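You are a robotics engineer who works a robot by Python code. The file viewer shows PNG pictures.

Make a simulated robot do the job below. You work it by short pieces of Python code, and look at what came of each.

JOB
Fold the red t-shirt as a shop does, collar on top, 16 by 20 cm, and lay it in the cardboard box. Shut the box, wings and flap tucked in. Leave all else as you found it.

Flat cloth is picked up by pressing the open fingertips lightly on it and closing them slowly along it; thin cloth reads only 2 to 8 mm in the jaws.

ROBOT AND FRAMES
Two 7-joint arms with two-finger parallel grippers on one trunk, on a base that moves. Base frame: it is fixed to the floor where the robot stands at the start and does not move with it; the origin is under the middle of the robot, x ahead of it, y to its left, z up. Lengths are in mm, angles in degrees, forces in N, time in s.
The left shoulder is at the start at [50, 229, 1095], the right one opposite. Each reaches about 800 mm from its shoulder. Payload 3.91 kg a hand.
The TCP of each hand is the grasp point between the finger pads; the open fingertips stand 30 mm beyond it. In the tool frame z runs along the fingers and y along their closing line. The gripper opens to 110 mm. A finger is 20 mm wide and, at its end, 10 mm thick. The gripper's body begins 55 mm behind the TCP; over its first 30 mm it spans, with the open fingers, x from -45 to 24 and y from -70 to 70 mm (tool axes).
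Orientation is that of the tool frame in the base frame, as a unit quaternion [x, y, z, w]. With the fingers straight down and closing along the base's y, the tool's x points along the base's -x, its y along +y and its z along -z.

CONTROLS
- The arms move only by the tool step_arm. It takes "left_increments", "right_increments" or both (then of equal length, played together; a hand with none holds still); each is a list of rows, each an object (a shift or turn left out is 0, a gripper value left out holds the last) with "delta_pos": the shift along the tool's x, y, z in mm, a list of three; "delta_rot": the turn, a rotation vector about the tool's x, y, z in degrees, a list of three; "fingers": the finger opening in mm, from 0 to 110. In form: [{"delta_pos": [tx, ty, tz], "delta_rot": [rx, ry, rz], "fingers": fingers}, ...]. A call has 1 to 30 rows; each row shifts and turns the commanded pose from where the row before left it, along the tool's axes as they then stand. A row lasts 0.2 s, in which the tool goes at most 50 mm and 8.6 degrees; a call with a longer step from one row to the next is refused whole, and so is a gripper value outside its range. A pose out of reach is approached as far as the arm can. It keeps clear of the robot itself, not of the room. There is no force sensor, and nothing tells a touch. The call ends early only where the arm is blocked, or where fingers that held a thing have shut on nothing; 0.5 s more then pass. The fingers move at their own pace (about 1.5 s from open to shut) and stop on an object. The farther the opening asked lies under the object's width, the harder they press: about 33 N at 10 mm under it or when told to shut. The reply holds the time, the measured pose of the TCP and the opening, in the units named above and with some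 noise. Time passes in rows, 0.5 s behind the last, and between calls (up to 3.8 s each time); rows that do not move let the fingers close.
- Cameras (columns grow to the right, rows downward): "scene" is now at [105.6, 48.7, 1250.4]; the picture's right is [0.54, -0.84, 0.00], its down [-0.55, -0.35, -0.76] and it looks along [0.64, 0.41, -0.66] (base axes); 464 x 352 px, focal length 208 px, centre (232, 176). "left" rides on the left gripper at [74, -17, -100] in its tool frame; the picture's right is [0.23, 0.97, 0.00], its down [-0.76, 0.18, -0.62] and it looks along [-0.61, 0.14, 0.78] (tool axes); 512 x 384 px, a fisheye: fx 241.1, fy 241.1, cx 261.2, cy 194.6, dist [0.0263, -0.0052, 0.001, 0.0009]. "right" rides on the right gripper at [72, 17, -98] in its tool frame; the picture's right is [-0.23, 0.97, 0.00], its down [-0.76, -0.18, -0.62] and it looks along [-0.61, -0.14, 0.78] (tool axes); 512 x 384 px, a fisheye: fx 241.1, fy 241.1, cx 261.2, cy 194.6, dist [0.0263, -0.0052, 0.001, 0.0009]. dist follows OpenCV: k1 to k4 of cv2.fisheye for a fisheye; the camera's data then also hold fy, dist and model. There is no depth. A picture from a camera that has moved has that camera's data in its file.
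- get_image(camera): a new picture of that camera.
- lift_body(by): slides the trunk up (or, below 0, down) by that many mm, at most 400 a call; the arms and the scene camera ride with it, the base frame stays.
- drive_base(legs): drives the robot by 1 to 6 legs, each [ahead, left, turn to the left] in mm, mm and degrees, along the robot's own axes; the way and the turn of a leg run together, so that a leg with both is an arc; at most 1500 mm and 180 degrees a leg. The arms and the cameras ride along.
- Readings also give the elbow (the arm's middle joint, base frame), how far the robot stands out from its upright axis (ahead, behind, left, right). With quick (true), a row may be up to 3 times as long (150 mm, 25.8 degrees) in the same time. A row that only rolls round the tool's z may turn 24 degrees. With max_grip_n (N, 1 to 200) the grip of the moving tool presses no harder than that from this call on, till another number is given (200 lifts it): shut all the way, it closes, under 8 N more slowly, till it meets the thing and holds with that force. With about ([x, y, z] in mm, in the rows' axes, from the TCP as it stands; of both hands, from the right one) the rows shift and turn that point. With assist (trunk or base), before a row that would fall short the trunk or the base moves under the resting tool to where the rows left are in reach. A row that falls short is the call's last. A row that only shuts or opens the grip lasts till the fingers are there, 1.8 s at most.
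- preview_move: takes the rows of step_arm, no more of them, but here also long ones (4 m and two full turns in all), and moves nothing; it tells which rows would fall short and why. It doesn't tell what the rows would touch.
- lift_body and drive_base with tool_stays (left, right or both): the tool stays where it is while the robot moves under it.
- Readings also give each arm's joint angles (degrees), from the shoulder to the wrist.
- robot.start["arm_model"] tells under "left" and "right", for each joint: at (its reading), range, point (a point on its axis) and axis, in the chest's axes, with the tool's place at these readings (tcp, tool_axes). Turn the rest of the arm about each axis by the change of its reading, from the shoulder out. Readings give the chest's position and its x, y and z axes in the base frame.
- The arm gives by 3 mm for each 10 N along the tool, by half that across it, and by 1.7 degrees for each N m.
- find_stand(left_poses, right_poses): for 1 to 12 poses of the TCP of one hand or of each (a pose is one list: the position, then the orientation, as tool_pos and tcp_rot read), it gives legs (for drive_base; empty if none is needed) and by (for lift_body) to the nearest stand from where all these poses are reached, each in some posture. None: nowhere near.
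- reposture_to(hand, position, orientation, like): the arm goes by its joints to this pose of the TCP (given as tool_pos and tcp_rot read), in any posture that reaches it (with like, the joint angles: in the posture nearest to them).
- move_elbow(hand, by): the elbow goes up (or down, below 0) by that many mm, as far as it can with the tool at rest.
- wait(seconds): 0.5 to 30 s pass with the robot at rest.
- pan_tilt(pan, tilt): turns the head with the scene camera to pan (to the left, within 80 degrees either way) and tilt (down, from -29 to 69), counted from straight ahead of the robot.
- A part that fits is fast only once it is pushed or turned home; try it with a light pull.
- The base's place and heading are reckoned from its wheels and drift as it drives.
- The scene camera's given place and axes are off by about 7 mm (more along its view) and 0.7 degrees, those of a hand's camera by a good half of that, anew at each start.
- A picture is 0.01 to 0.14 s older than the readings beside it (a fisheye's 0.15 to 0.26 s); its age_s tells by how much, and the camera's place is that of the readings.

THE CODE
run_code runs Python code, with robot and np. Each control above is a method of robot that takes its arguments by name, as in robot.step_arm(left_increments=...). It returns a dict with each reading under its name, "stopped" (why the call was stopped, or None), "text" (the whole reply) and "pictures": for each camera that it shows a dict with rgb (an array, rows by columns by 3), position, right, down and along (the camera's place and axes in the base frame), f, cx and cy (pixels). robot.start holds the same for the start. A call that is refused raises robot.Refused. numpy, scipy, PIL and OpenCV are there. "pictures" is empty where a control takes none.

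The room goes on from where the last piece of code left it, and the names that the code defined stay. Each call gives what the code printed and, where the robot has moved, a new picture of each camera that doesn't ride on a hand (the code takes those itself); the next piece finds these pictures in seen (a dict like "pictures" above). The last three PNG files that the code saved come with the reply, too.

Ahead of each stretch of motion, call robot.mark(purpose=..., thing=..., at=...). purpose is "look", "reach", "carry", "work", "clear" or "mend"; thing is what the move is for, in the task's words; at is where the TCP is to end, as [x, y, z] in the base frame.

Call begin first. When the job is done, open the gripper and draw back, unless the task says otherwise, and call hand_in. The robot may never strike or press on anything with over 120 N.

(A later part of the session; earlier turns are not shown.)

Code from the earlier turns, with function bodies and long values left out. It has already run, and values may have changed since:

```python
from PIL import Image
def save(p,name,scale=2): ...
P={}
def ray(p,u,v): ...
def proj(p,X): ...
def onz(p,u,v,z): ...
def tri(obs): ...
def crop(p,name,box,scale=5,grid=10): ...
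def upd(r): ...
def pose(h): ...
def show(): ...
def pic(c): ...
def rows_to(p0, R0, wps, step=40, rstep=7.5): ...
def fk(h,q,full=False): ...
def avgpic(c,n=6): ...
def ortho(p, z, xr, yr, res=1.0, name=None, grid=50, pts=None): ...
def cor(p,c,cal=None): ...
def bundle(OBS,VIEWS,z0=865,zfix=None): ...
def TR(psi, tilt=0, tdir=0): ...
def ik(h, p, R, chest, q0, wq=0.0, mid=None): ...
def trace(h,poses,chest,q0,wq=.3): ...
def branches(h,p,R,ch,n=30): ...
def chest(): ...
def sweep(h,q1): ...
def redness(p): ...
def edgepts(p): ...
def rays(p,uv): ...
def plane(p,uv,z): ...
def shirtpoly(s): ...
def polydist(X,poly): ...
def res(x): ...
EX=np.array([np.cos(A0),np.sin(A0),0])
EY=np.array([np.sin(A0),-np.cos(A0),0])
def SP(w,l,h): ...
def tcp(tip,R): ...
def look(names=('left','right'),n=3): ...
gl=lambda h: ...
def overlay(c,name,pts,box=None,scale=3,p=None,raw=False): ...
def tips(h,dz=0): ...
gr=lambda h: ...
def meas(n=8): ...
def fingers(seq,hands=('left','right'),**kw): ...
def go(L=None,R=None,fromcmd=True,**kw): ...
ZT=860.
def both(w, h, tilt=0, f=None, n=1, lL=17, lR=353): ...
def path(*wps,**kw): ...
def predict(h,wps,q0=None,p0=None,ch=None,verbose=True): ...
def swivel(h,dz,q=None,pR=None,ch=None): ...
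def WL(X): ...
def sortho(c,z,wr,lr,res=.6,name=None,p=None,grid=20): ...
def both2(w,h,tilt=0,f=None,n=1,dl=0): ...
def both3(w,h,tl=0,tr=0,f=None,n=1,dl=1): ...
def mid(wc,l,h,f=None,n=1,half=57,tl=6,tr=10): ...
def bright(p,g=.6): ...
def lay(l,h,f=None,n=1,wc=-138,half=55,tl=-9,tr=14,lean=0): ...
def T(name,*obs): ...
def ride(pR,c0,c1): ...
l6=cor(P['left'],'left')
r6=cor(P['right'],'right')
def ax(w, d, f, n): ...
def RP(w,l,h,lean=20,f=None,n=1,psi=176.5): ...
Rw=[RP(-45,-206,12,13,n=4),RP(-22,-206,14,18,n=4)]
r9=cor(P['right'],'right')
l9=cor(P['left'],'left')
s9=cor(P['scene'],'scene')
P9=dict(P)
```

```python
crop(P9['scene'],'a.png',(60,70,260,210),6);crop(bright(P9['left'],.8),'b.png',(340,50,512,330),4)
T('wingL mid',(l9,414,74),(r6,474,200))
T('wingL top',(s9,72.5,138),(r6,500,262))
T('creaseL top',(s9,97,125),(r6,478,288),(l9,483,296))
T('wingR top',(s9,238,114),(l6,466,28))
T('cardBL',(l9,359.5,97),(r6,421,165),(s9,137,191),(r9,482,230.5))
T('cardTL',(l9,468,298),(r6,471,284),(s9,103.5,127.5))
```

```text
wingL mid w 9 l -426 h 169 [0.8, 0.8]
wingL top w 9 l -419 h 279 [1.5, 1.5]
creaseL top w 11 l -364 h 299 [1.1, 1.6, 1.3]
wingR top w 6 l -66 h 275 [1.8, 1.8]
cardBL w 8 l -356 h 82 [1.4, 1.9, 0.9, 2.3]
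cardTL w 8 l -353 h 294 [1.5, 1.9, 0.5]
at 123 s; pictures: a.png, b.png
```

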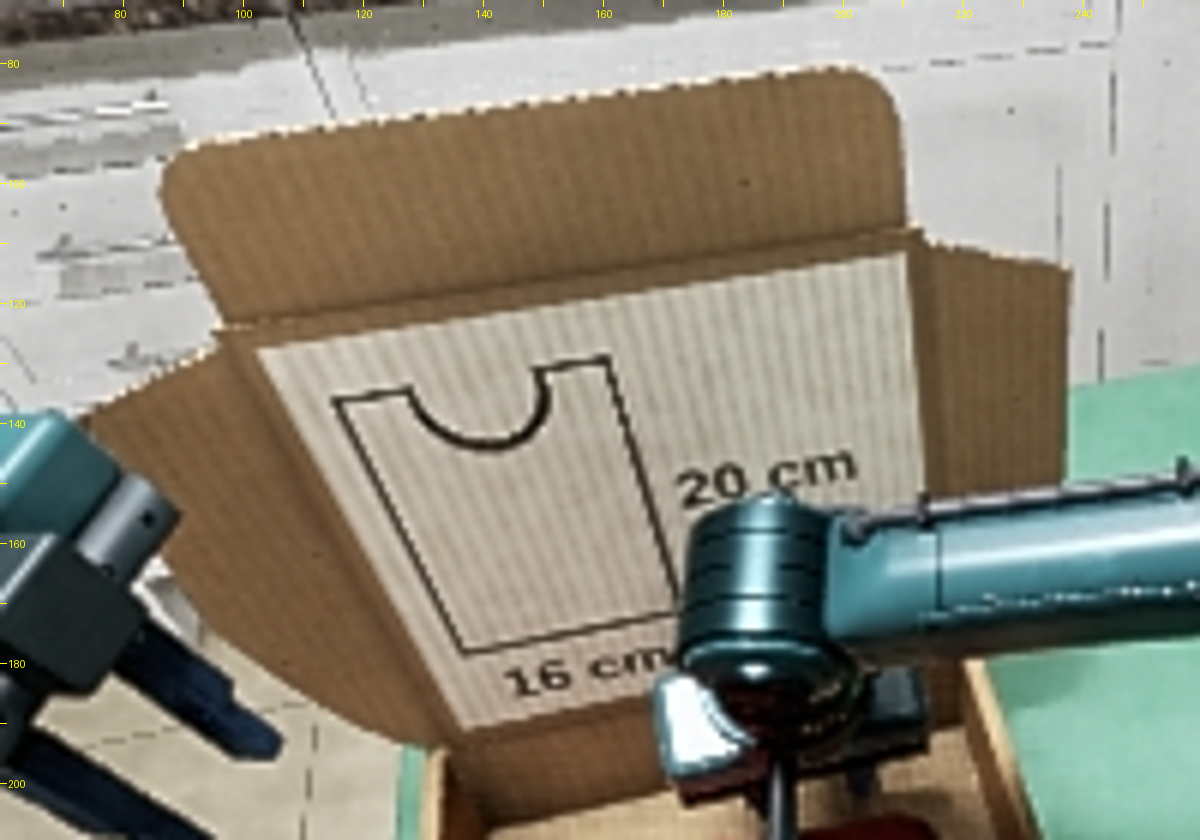

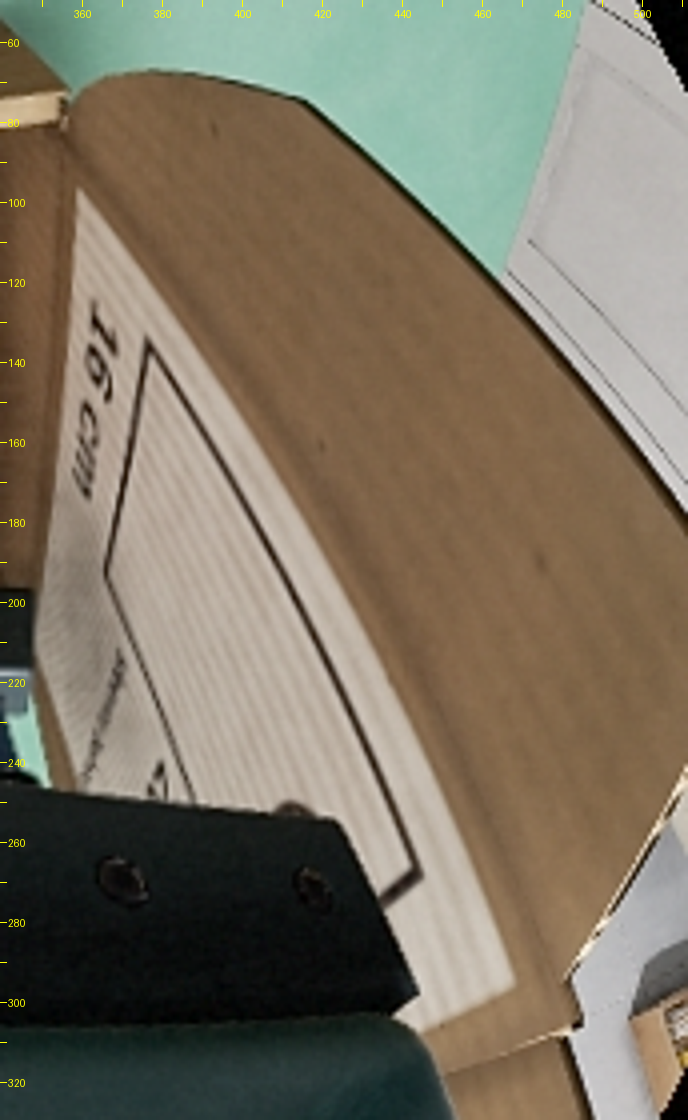

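```python
BW,BL=10.,-245.5;HC=119.5
def wing(sg,phi,d=38,h=258,back=0,f=None,n=1,lean=22,dw=0,dl=0,rot=None):
    ph=np.radians(phi);dh=sg*EY*np.cos(ph)-EX*np.sin(ph)
    pr=np.radians(phi if rot is None else rot);dr=sg*EY*np.cos(pr)-EX*np.sin(pr)
    psi=np.degrees(np.arctan2(dr[1],dr[0]));R=TR(psi,lean,psi)
    tip=SP(BW+dw,BL+sg*HC+dl,h)+dh*d-back*R.apply([0,0,1])
    return (tcp(tip,R),R,f,n)
def TP(w,l,h,R,f=None,n=1): return (tcp(SP(w,l,h),R),R,f,n)
Lw=[TP(-92,-405,205,TR(63,15,93),30,2),TP(-70,-420,245,TR(72,18,90),30,3),TP(-30,-432,290,TR(82,21,88),30,3),wing(-1,0,back=50,f=30,n=3)]
Rw=[RP(-27,-206,62,18,32,2),TP(-60,-160,175,TR(210,16,210),30,5),TP(-38,-72,285,TR(252,20,255),30,5),wing(1,0,back=50,f=30,n=3)]
q=predict('right',Rw+[wing(1,0),wing(1,45),wing(1,95)]);q=predict('left',Lw+[wing(-1,0),wing(-1,45),wing(-1,95)])
go(Lw,Rw,preview=True)
```

```text
r [642. 283. 951.] [ 74.   8. -95.  87.  57. -77.  76.] err 0.0 marg 31 elb [ 460.   16. 1177.]
r [ 609.  234. 1064.] [ 86.  24. -88. 104.  76. -79.  40.] err 0.0 marg 36 elb [ 437.  -65. 1242.]
r [ 630.  139. 1173.] [ 92.  36. -77.  93. 102. -87. -25.] err 0.0 marg 28 elb [ 396. -118. 1276.]
r [ 679.  132. 1192.] [ 93.  28. -75.  73. 105. -93. -50.] err 0.0 marg 22 elb [ 425.  -83. 1283.]
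r [ 681.  151. 1146.] [ 89.  27. -77.  75. 102. -87. -48.] err 0.0 marg 28 elb [ 428.  -80. 1261.]
r [ 647.  167. 1146.] [ 92.  34. -82.  99.  88. -77.  13.] err 0.0 marg 38 elb [ 405. -109. 1274.]
r [ 635.  207. 1146.] [ 97.  22. -87. 102.  76. -89.  77.] err 0.0 marg 26 elb [ 441.  -56. 1299.]
l [ 598.  492. 1094.] [ 95.  70. -93. 121.  99. -77. -55.] err 0.0 marg 23 elb [ 441.  799. 1273.]
l [ 622.  507. 1134.] [ 99.  70. -90. 115. 106. -81. -53.] err 0.0 marg 29 elb [ 437.  801. 1281.]
l [ 663.  518. 1178.] [102.  67. -88. 102. 112. -86. -49.] err 0.0 marg 29 elb [ 452.  789. 1293.]
l [ 702.  506. 1192.] [102.  59. -88.  91. 113. -88. -49.] err 0.0 marg 27 elb [ 480.  763. 1301.]
l [ 701.  488. 1146.] [ 98.  59. -90.  93. 111. -81. -47.] err 0.0 marg 34 elb [ 485.  760. 1287.]
l [ 666.  475. 1146.] [103.  65. -94. 115.  93. -73.  14.] err 0.0 marg 29 elb [ 460.  783. 1295.]
l [ 649.  437. 1146.] [107.  50. -97. 120.  80. -86.  82.] err 0.0 marg 24 elb [ 507.  728. 1321.]
16 rows: every row is in reach
at 123 s; pictures: scene
```

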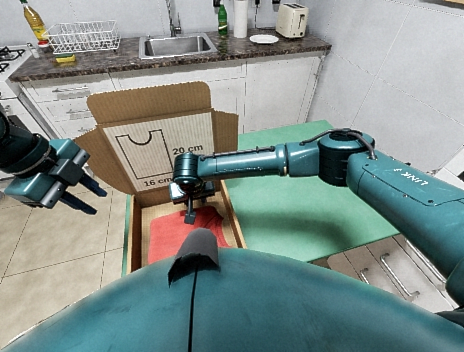

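```python
robot.mark(purpose='reach',thing='cardboard box wings',at=wing(-1,0)[0].round().tolist())
go(Lw,Rw)
look(('scene','left','right'));P10=dict(P)
```

```text
left at [ 703.   505.7 1192.6] err [ 0.7 -0.6  0.4] rot [ 0.2  0.2 -0.3] grip 29.8 q [103.0, 59.0, -89.0, 90.0, 114.0, -88.0, -49.0] elb [481.0, 762.0, 1304.0]
right at [ 678.8  131.7 1193.4] err [-0.6 -0.3  1.2] rot [ 0.1  0.1 -0. ] grip 29.4 q [93.0, 28.0, -75.0, 73.0, 105.0, -93.0, -50.0] elb [425.0, -83.0, 1284.0]
at 126 s; pictures: scene, scene.png, left.png, right.png
```

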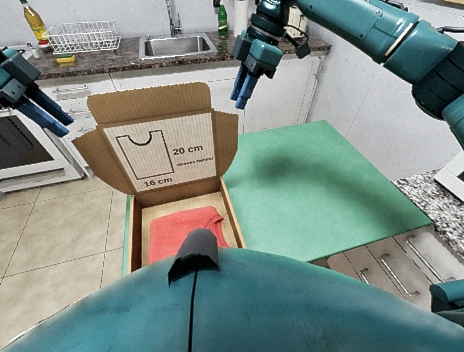

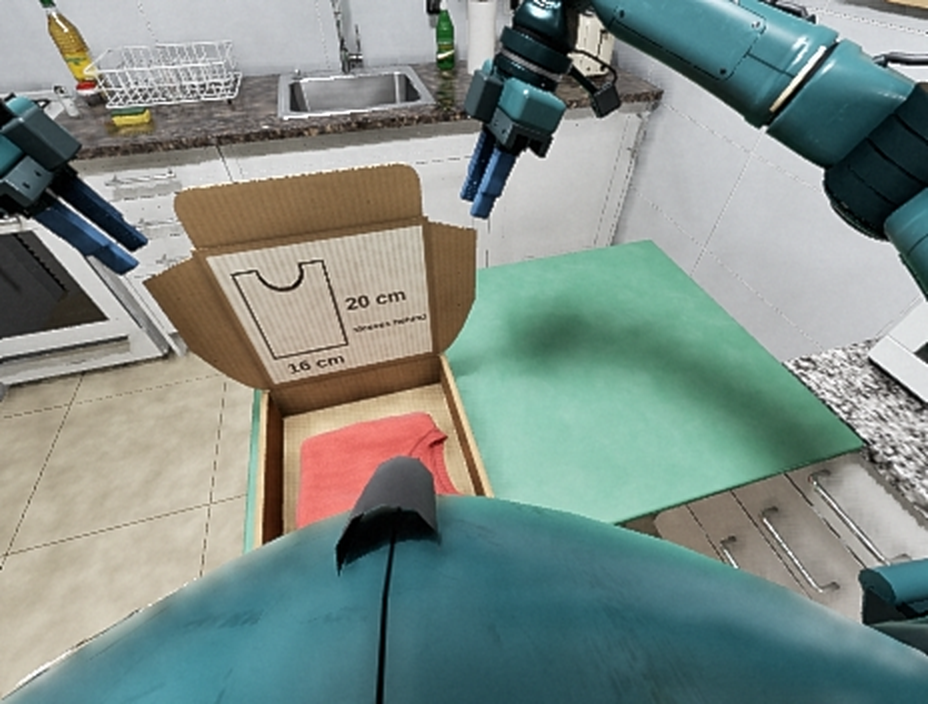

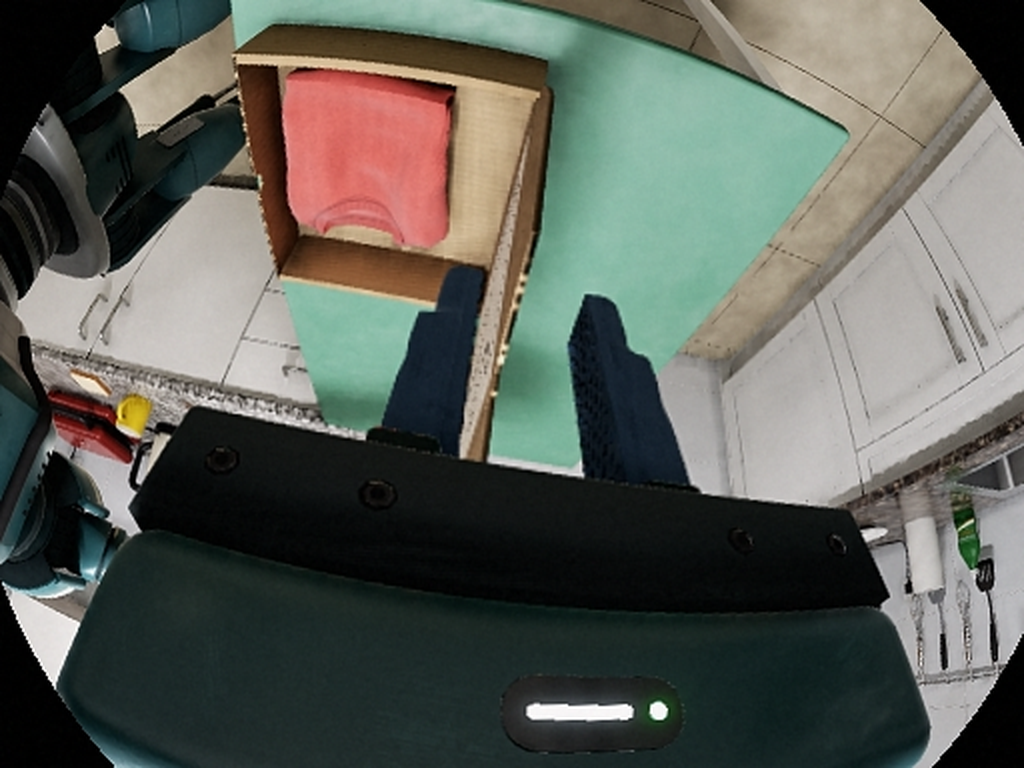

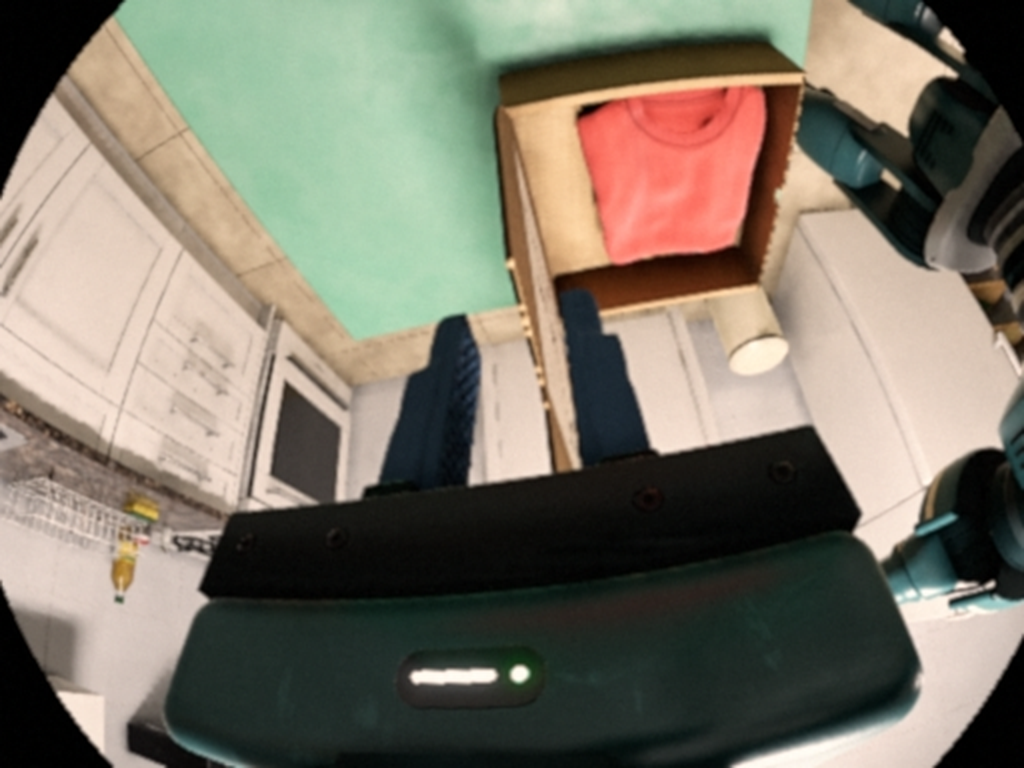

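```python
lA=cor(P['left'],'left');rA=cor(P['right'],'right');sA=cor(P['scene'],'scene')
sortho('left',ZT+22,(-250,30),(-400,-90),.35,'a.png');sortho('right',ZT+22,(-250,30),(-400,-90),.35,'b.png')
T('wingL top',(sA,72.5,138),(lA,262.5,138))
T('creaseL',(sA,97,125),(lA,249,192))
T('wingR top',(sA,238,114),(rA,254.5,131))
T('creaseR',(sA,214.5,110),(rA,273,203))
T('FL top',(lA,117,29),(rA,381,143));T('FR top',(lA,140.5,138),(rA,402,38));
T('Nm',(lA,142,42),(rA,368,121));T('M',(lA,226,47),(rA,306,131));T('far sh',(lA,223,117),(rA,289.5,60));T('near sh',(lA,146,106),(rA,383,48))
for h in('left','right'):
    p,R=pose(h);print(h,WL(p+R.apply([0,0,30])).round(1))
```

```text
wingL top w 8 l -415 h 285 [2.5, 2.5]
creaseL w 12 l -363 h 300 [0.4, 0.4]
wingR top w 9 l -66 h 278 [1.7, 1.7]
creaseR w 7 l -123 h 303 [5.4, 5.4]
FL top w -227 l -375 h 71 [3.0, 3.0]
FR top w -223 l -116 h 71 [2.9, 2.9]
Nm w -203 l -334 h 36 [1.8, 1.8]
M w -59 l -341 h 30 [2.8, 2.8]
far sh w -46 l -168 h 14 [2.0, 2.0]
near sh w -223 l -164 h 16 [1.7, 1.7]
left [  10.6 -421.3]
right [  9.3 -69. ]
at 126 s; pictures: a.png, b.png
```

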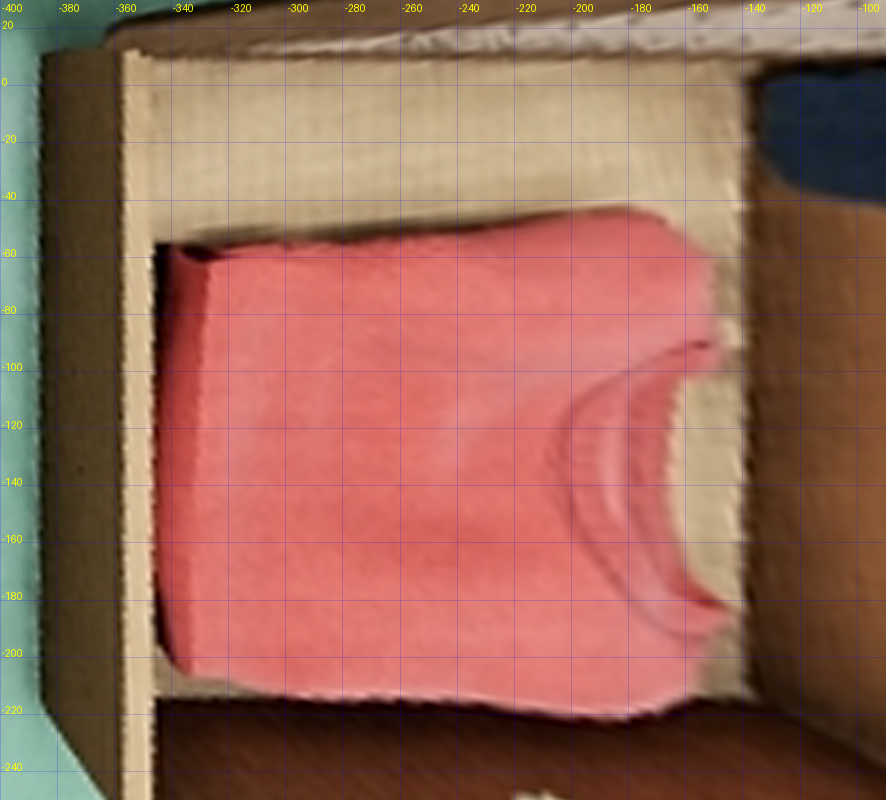

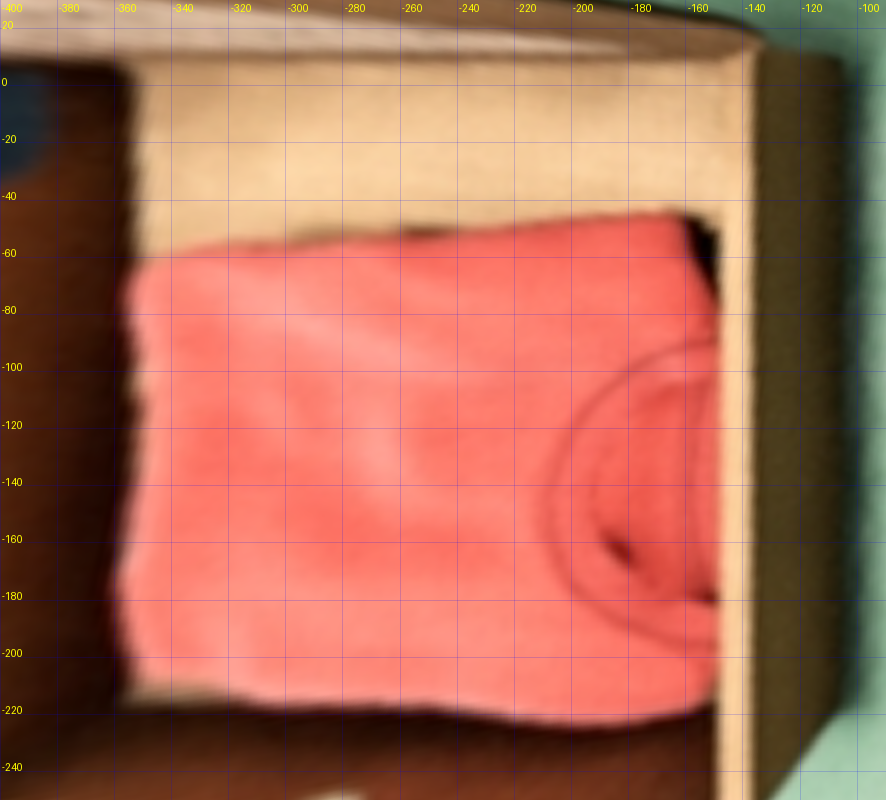

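```python
a=P9['scene']['rgb'][195:250,140:240];b=P10['scene']['rgb'][195:250,140:240]
Image.fromarray(np.vstack([a,b])).resize((800,880),Image.BICUBIC).save('c.png')
Rw=[TP(-38,-72,285,TR(252,20,255),32,3),TP(-60,-160,175,TR(210,16,210),36,5),RP(-30,-200,62,18,36,5),RP(-24,-201,9,20,n=3),RP(-48,-201,9,16,n=4),RP(-77,-202,12,9,n=6)]
robot.mark(purpose='mend',thing='red t-shirt',at=Rw[-1][0].round().tolist())
go(None,Rw)
look(('right',));crop(avgpic('left',3),'a.png',(110,10,290,160),6)
```

```text
right at [596.2 280.6 902.7] err [-0.5 -0.7  1.1] rot [ 0.1 -0.2  0.1] grip 36.3 q [70.0, 9.0, -97.0, 88.0, 61.0, -76.0, 76.0] elb [450.0, 11.0, 1153.0]
at 132 s; pictures: scene, c.png, right.png, a.png
```

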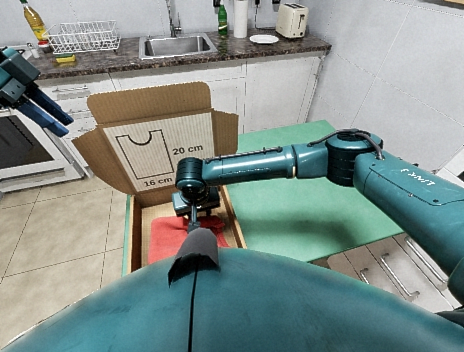

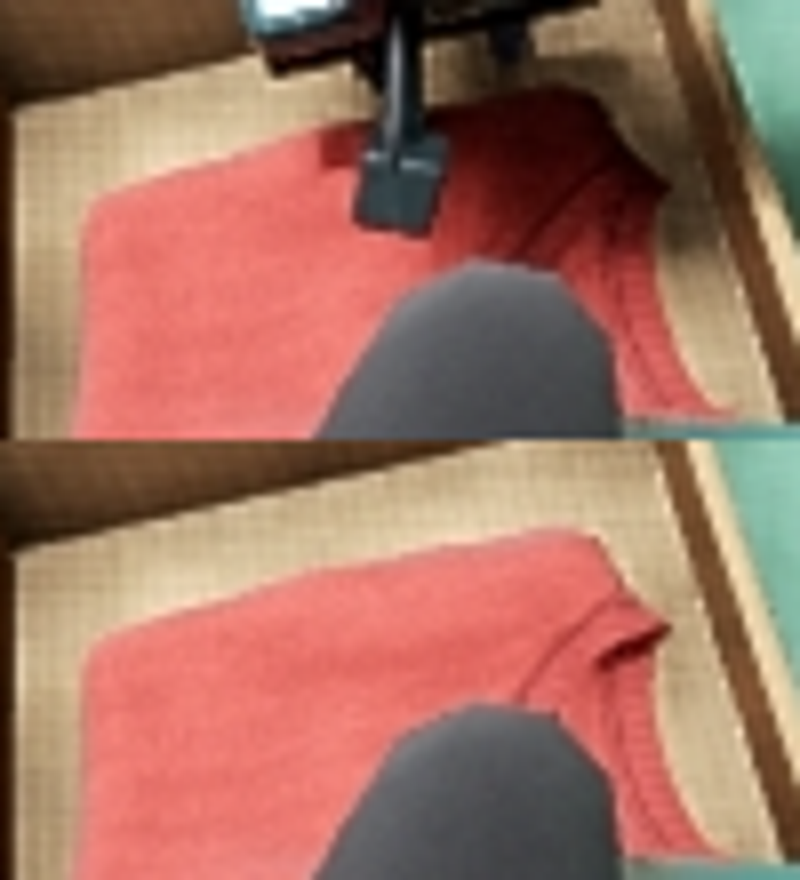

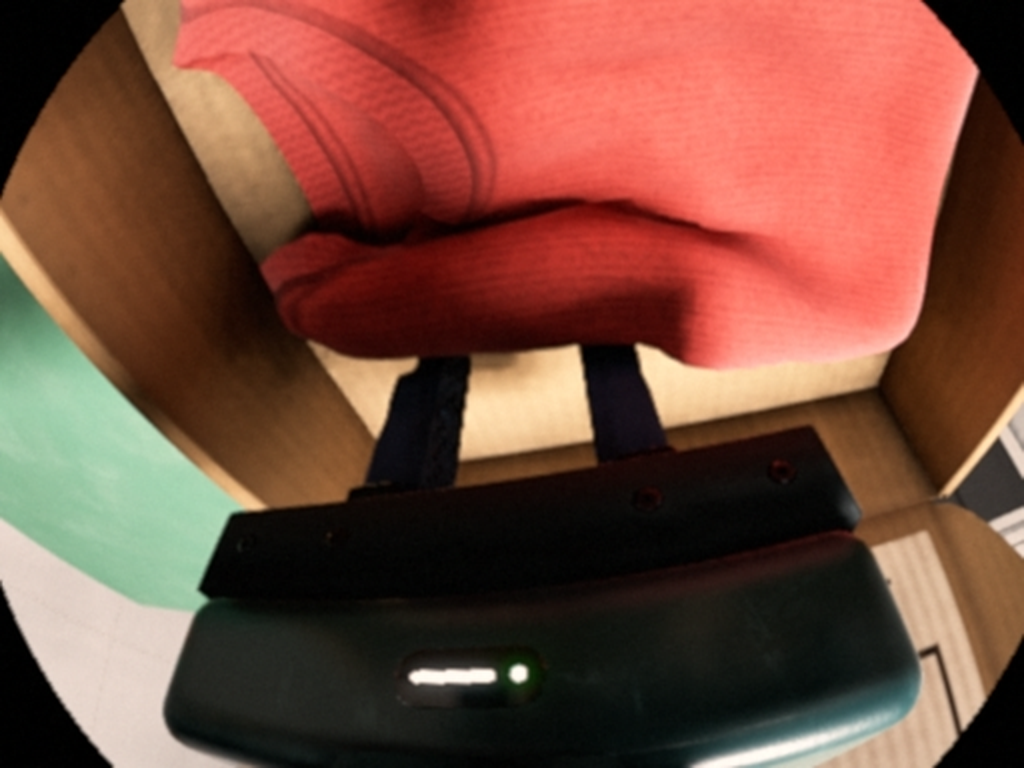

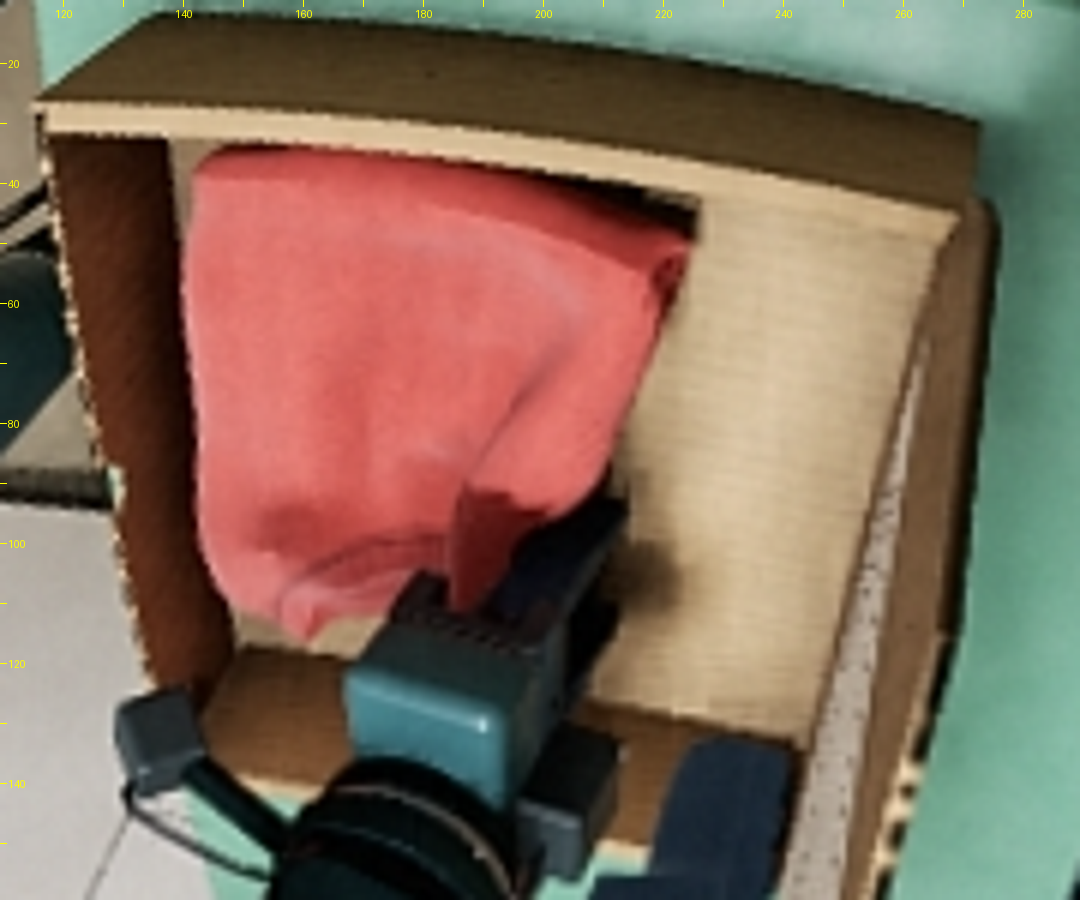

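```python
Rw=[RP(-52,-202,12,11,n=4),RP(-28,-202,16,17,n=3),RP(-27,-202,62,18,32,2),TP(-60,-160,175,TR(210,16,210),30,5)]
go(None,Rw)
look(('right',));crop(avgpic('left',3),'a.png',(110,10,290,160),6);sortho('left',ZT+20,(-250,30),(-400,-90),.35,'b.png')
```

```text
right at [ 608.3  233.4 1065. ] err [-0.3 -0.5  1.2] rot [ 0.1  0.2 -0.2] grip 29.4 q [86.0, 24.0, -88.0, 104.0, 77.0, -78.0, 40.0] elb [437.0, -66.0, 1244.0]
at 136 s; pictures: scene, right.png, a.png, b.png
```

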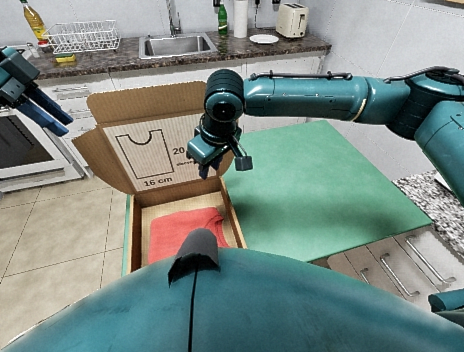

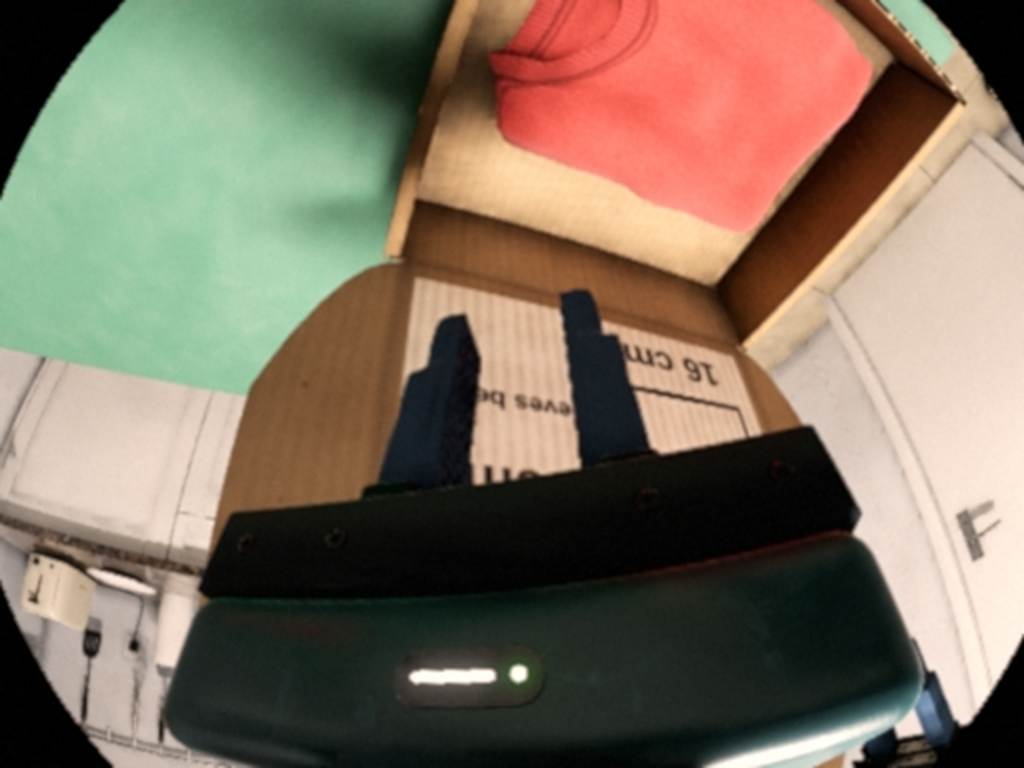

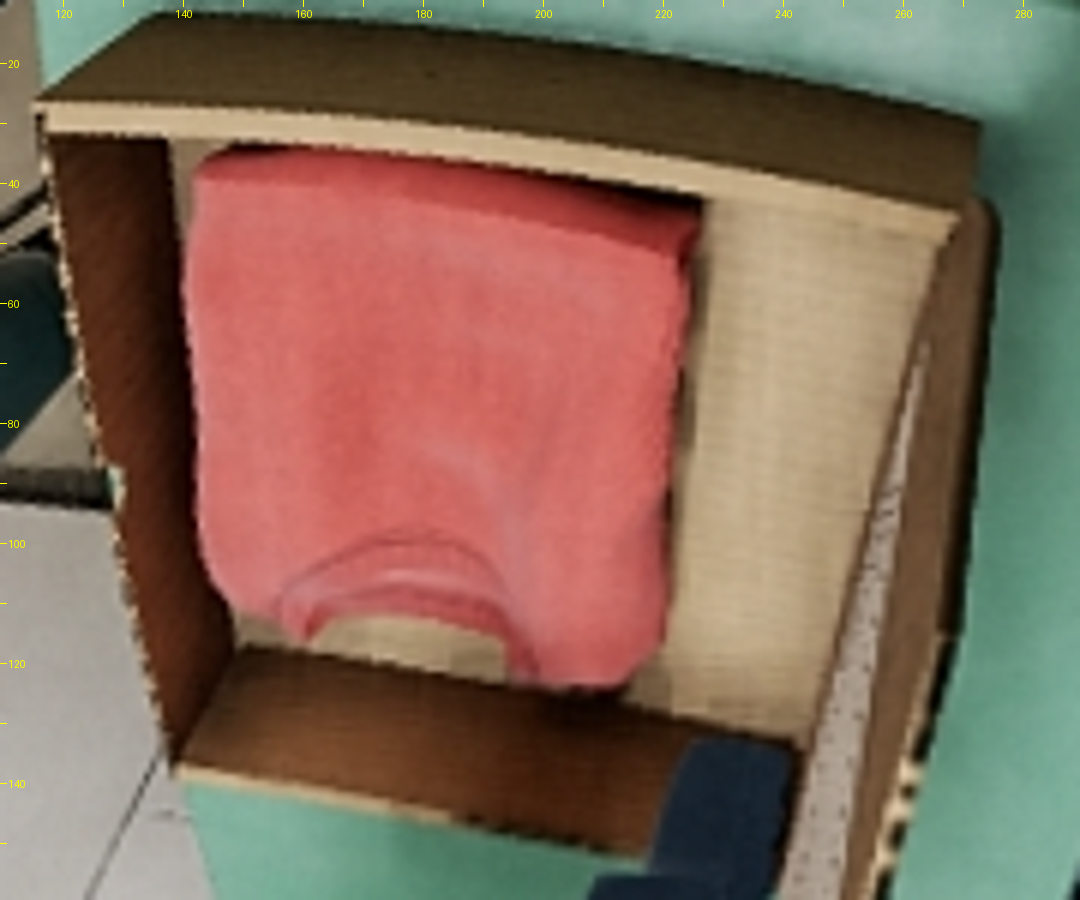

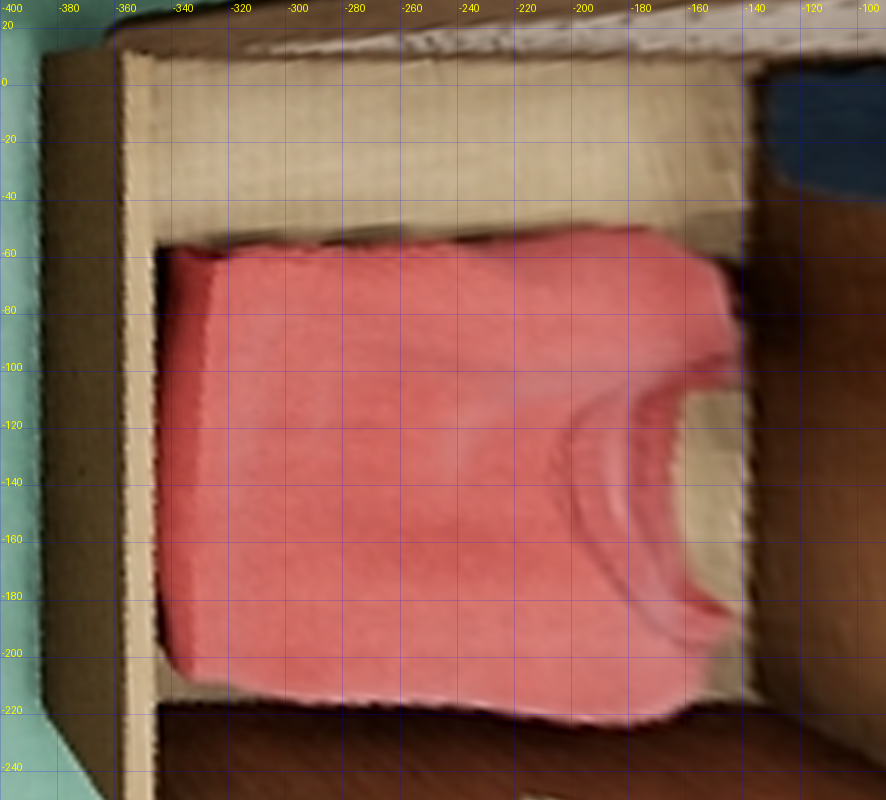

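```python
lB=cor(P['left'],'left');rB=cor(P['right'],'right');sB=cor(avgpic('scene',5),'scene');P11=dict(P)
def redmask(p):
    a=p['rgb'].astype(float)+1;return ((a[...,0]-a[...,1])/(a[...,0]+a[...,1])>.2)&((a[...,1]-a[...,2])/(a[...,1]+a[...,2])<.13)&(a[...,0]>50)
T('far tip',(lB,195,123),(rB,244,28),(sB,223.5,218.5))
T('sh top',(lB,210,124.5),(rB,248,46),(sB,218.5,211))
T('sh out',(lB,220,115),(rB,254,70))
T('neck',(lB,177,98),(rB,329,5))
crop(P['right'],'a.png',(220,0,460,140),5);crop(P['scene'],'b.png',(135,190,245,260),9)
```

```text
far tip w -103 l -138 h 17 [1.6, 3.8, 2.6]
sh top w -75 l -146 h 17 [6.8, 5.4, 1.6]
sh out w -51 l -167 h 9 [0.4, 0.4]
neck w -151 l -206 h 20 [7.3, 7.3]
at 136 s; pictures: a.png, b.png
```

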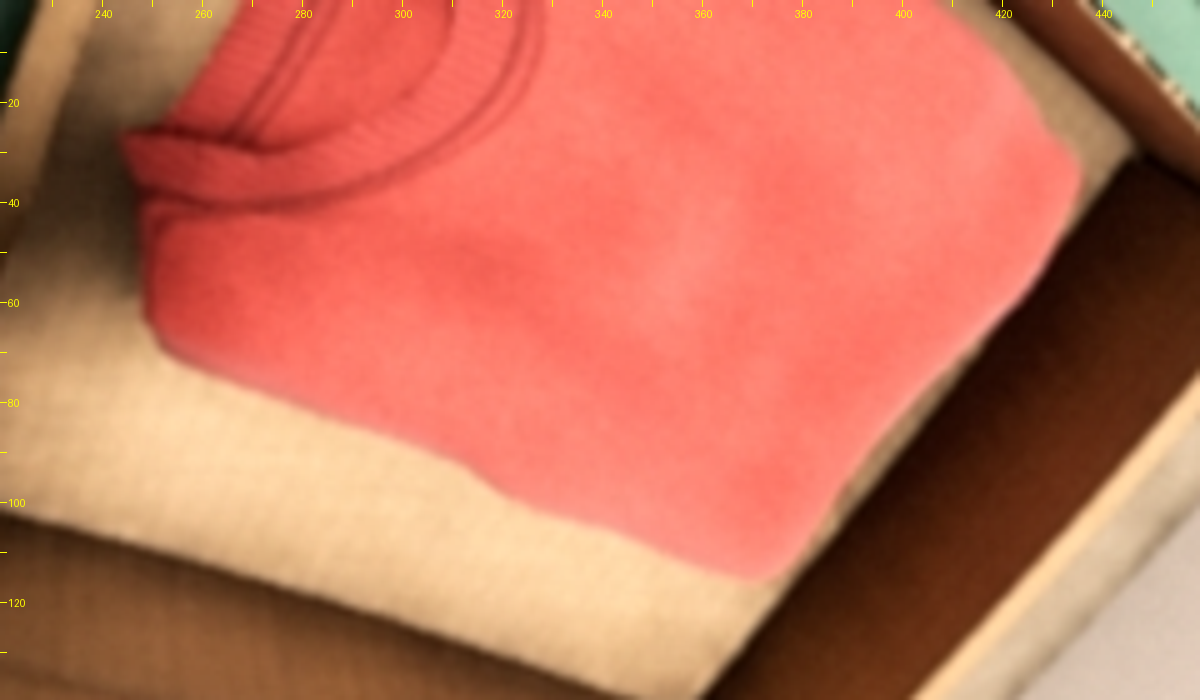

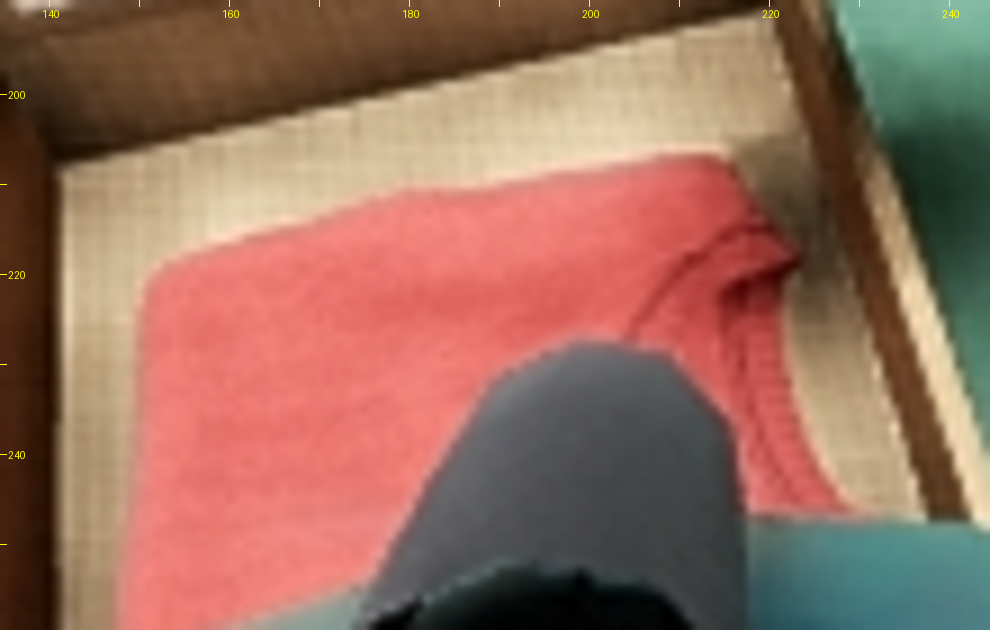

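```python
BW,BL=10.,-244.5
Rw=[TP(-38,-72,285,TR(252,20,255),30,5),wing(1,0,back=48,f=26,n=3)]
robot.mark(purpose='reach',thing='cardboard box wings',at=wing(1,0)[0].round().tolist())
go(None,Rw)
go([wing(-1,0,back=15,f=22,n=3),wing(-1,0,f=14,n=2),wing(-1,0,h=257,f=7,n=2)],[wing(1,0,back=15,f=22,n=3),wing(1,0,f=14,n=2),wing(1,0,h=257,f=7,n=2)])
look(('scene','left','right'))
```

```text
right at [ 678.3  131.5 1191.4] err [-1.1 -0.3  1.1] rot [ 0.1 -0.1  0.3] grip 26.5 q [93.0, 28.0, -74.0, 73.0, 105.0, -93.0, -50.0] elb [425.0, -84.0, 1281.0]
left at [ 701.4  485.9 1145. ] err [ 0.3 -0.7  0.2] rot [ 0.3  0.1 -0.2] grip 7.7 q [98.0, 58.0, -90.0, 93.0, 110.0, -81.0, -48.0] elb [487.0, 759.0, 1288.0]
right at [ 680.5  149.5 1145.4] err [-0.  -0.2  0.6] rot [-0.1 -0.1  0.3] grip 6.7 q [89.0, 27.0, -77.0, 75.0, 102.0, -87.0, -49.0] elb [428.0, -80.0, 1262.0]
at 140 s; pictures: scene, scene.png, left.png, right.png
```

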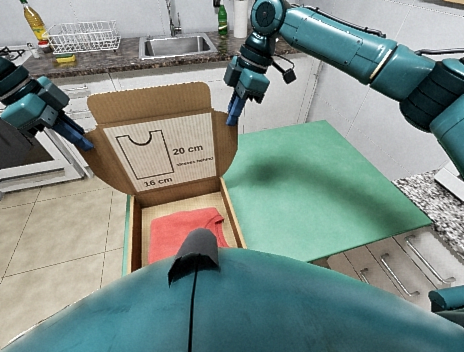

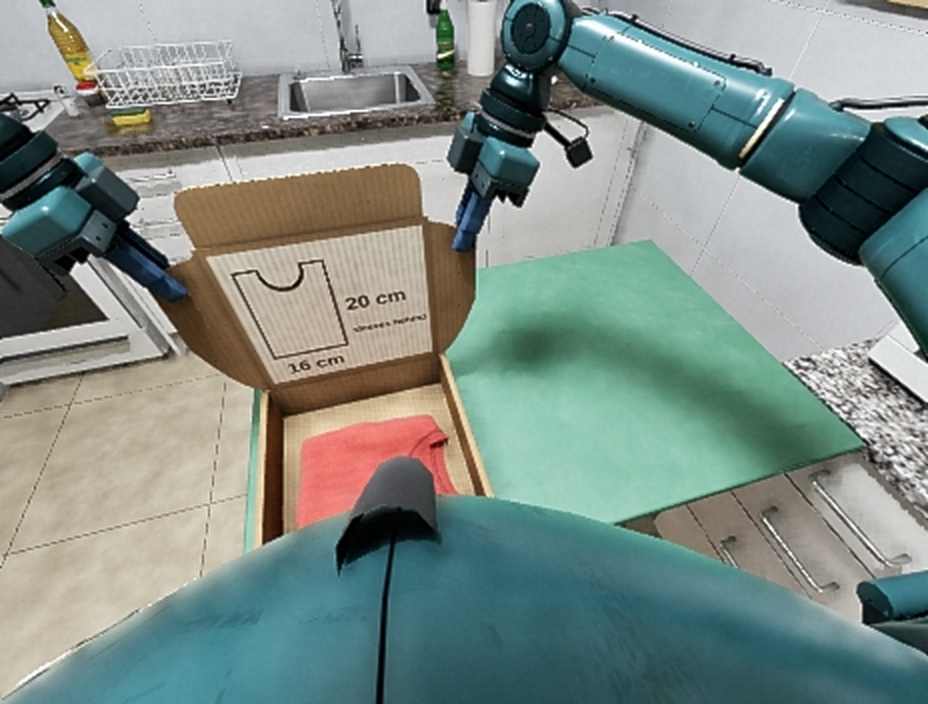

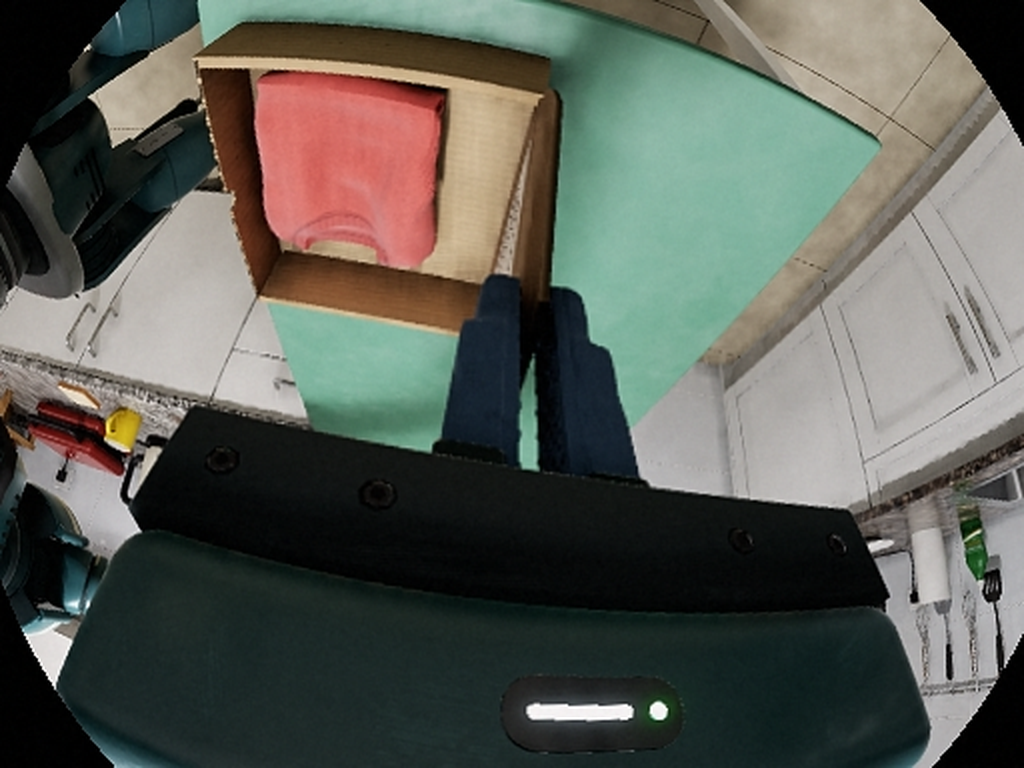

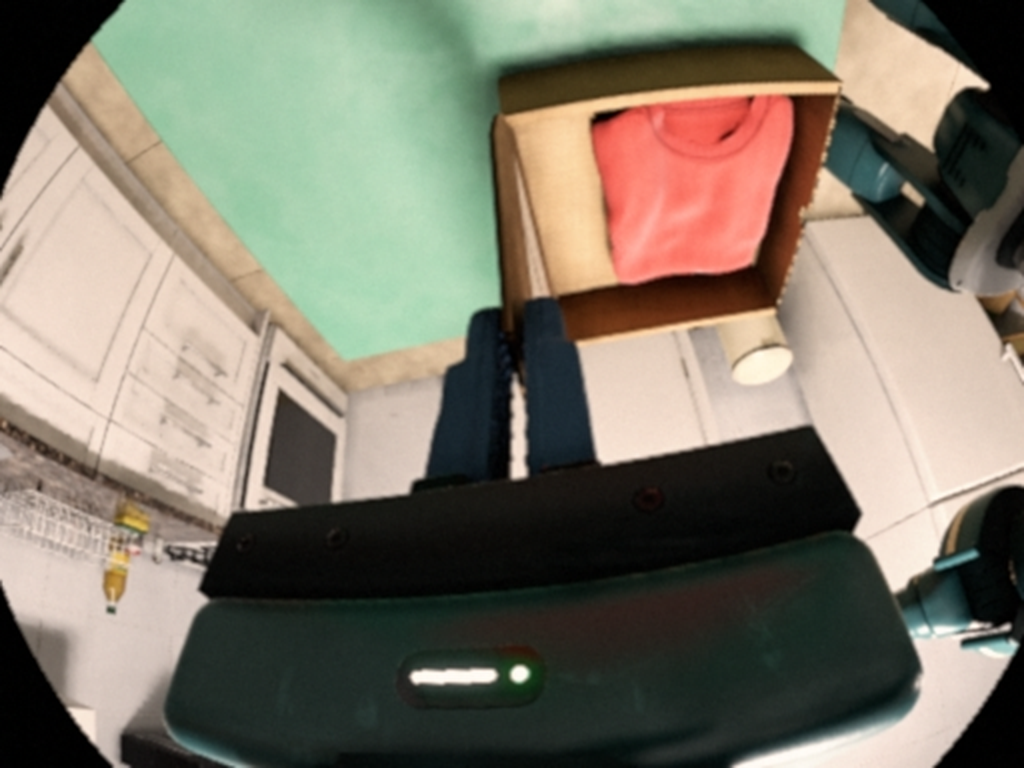

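```python
def ww(phi,lead=8,n=1,**k): return wing(-1,phi,rot=phi+lead,n=n,h=257,**k),wing(1,phi,rot=phi+lead,n=n,h=257,**k)
wp=[ww(2,5)]+[ww(p) for p in range(6,49,6)]
robot.mark(purpose='work',thing='cardboard box wings',at=ww(95)[0][0].round().tolist())
path(*wp)
look(('scene','left','right'))
```

```text
left at [ 663.8  473.4 1144.8] err [ 1.2  2.  -0. ] rot [0.1 0.2 0.1] grip 7.8 q [104.0, 64.0, -95.0, 117.0, 89.0, -74.0, 29.0] elb [463.0, 779.0, 1299.0]
right at [ 643.9  166.9 1145.5] err [-0.2 -2.6  0.7] rot [-0.3  0.2 -0.3] grip 7.6 q [94.0, 34.0, -84.0, 102.0, 84.0, -78.0, 28.0] elb [406.0, -108.0, 1281.0]
at 143 s; pictures: scene, scene.png, left.png, right.png
```

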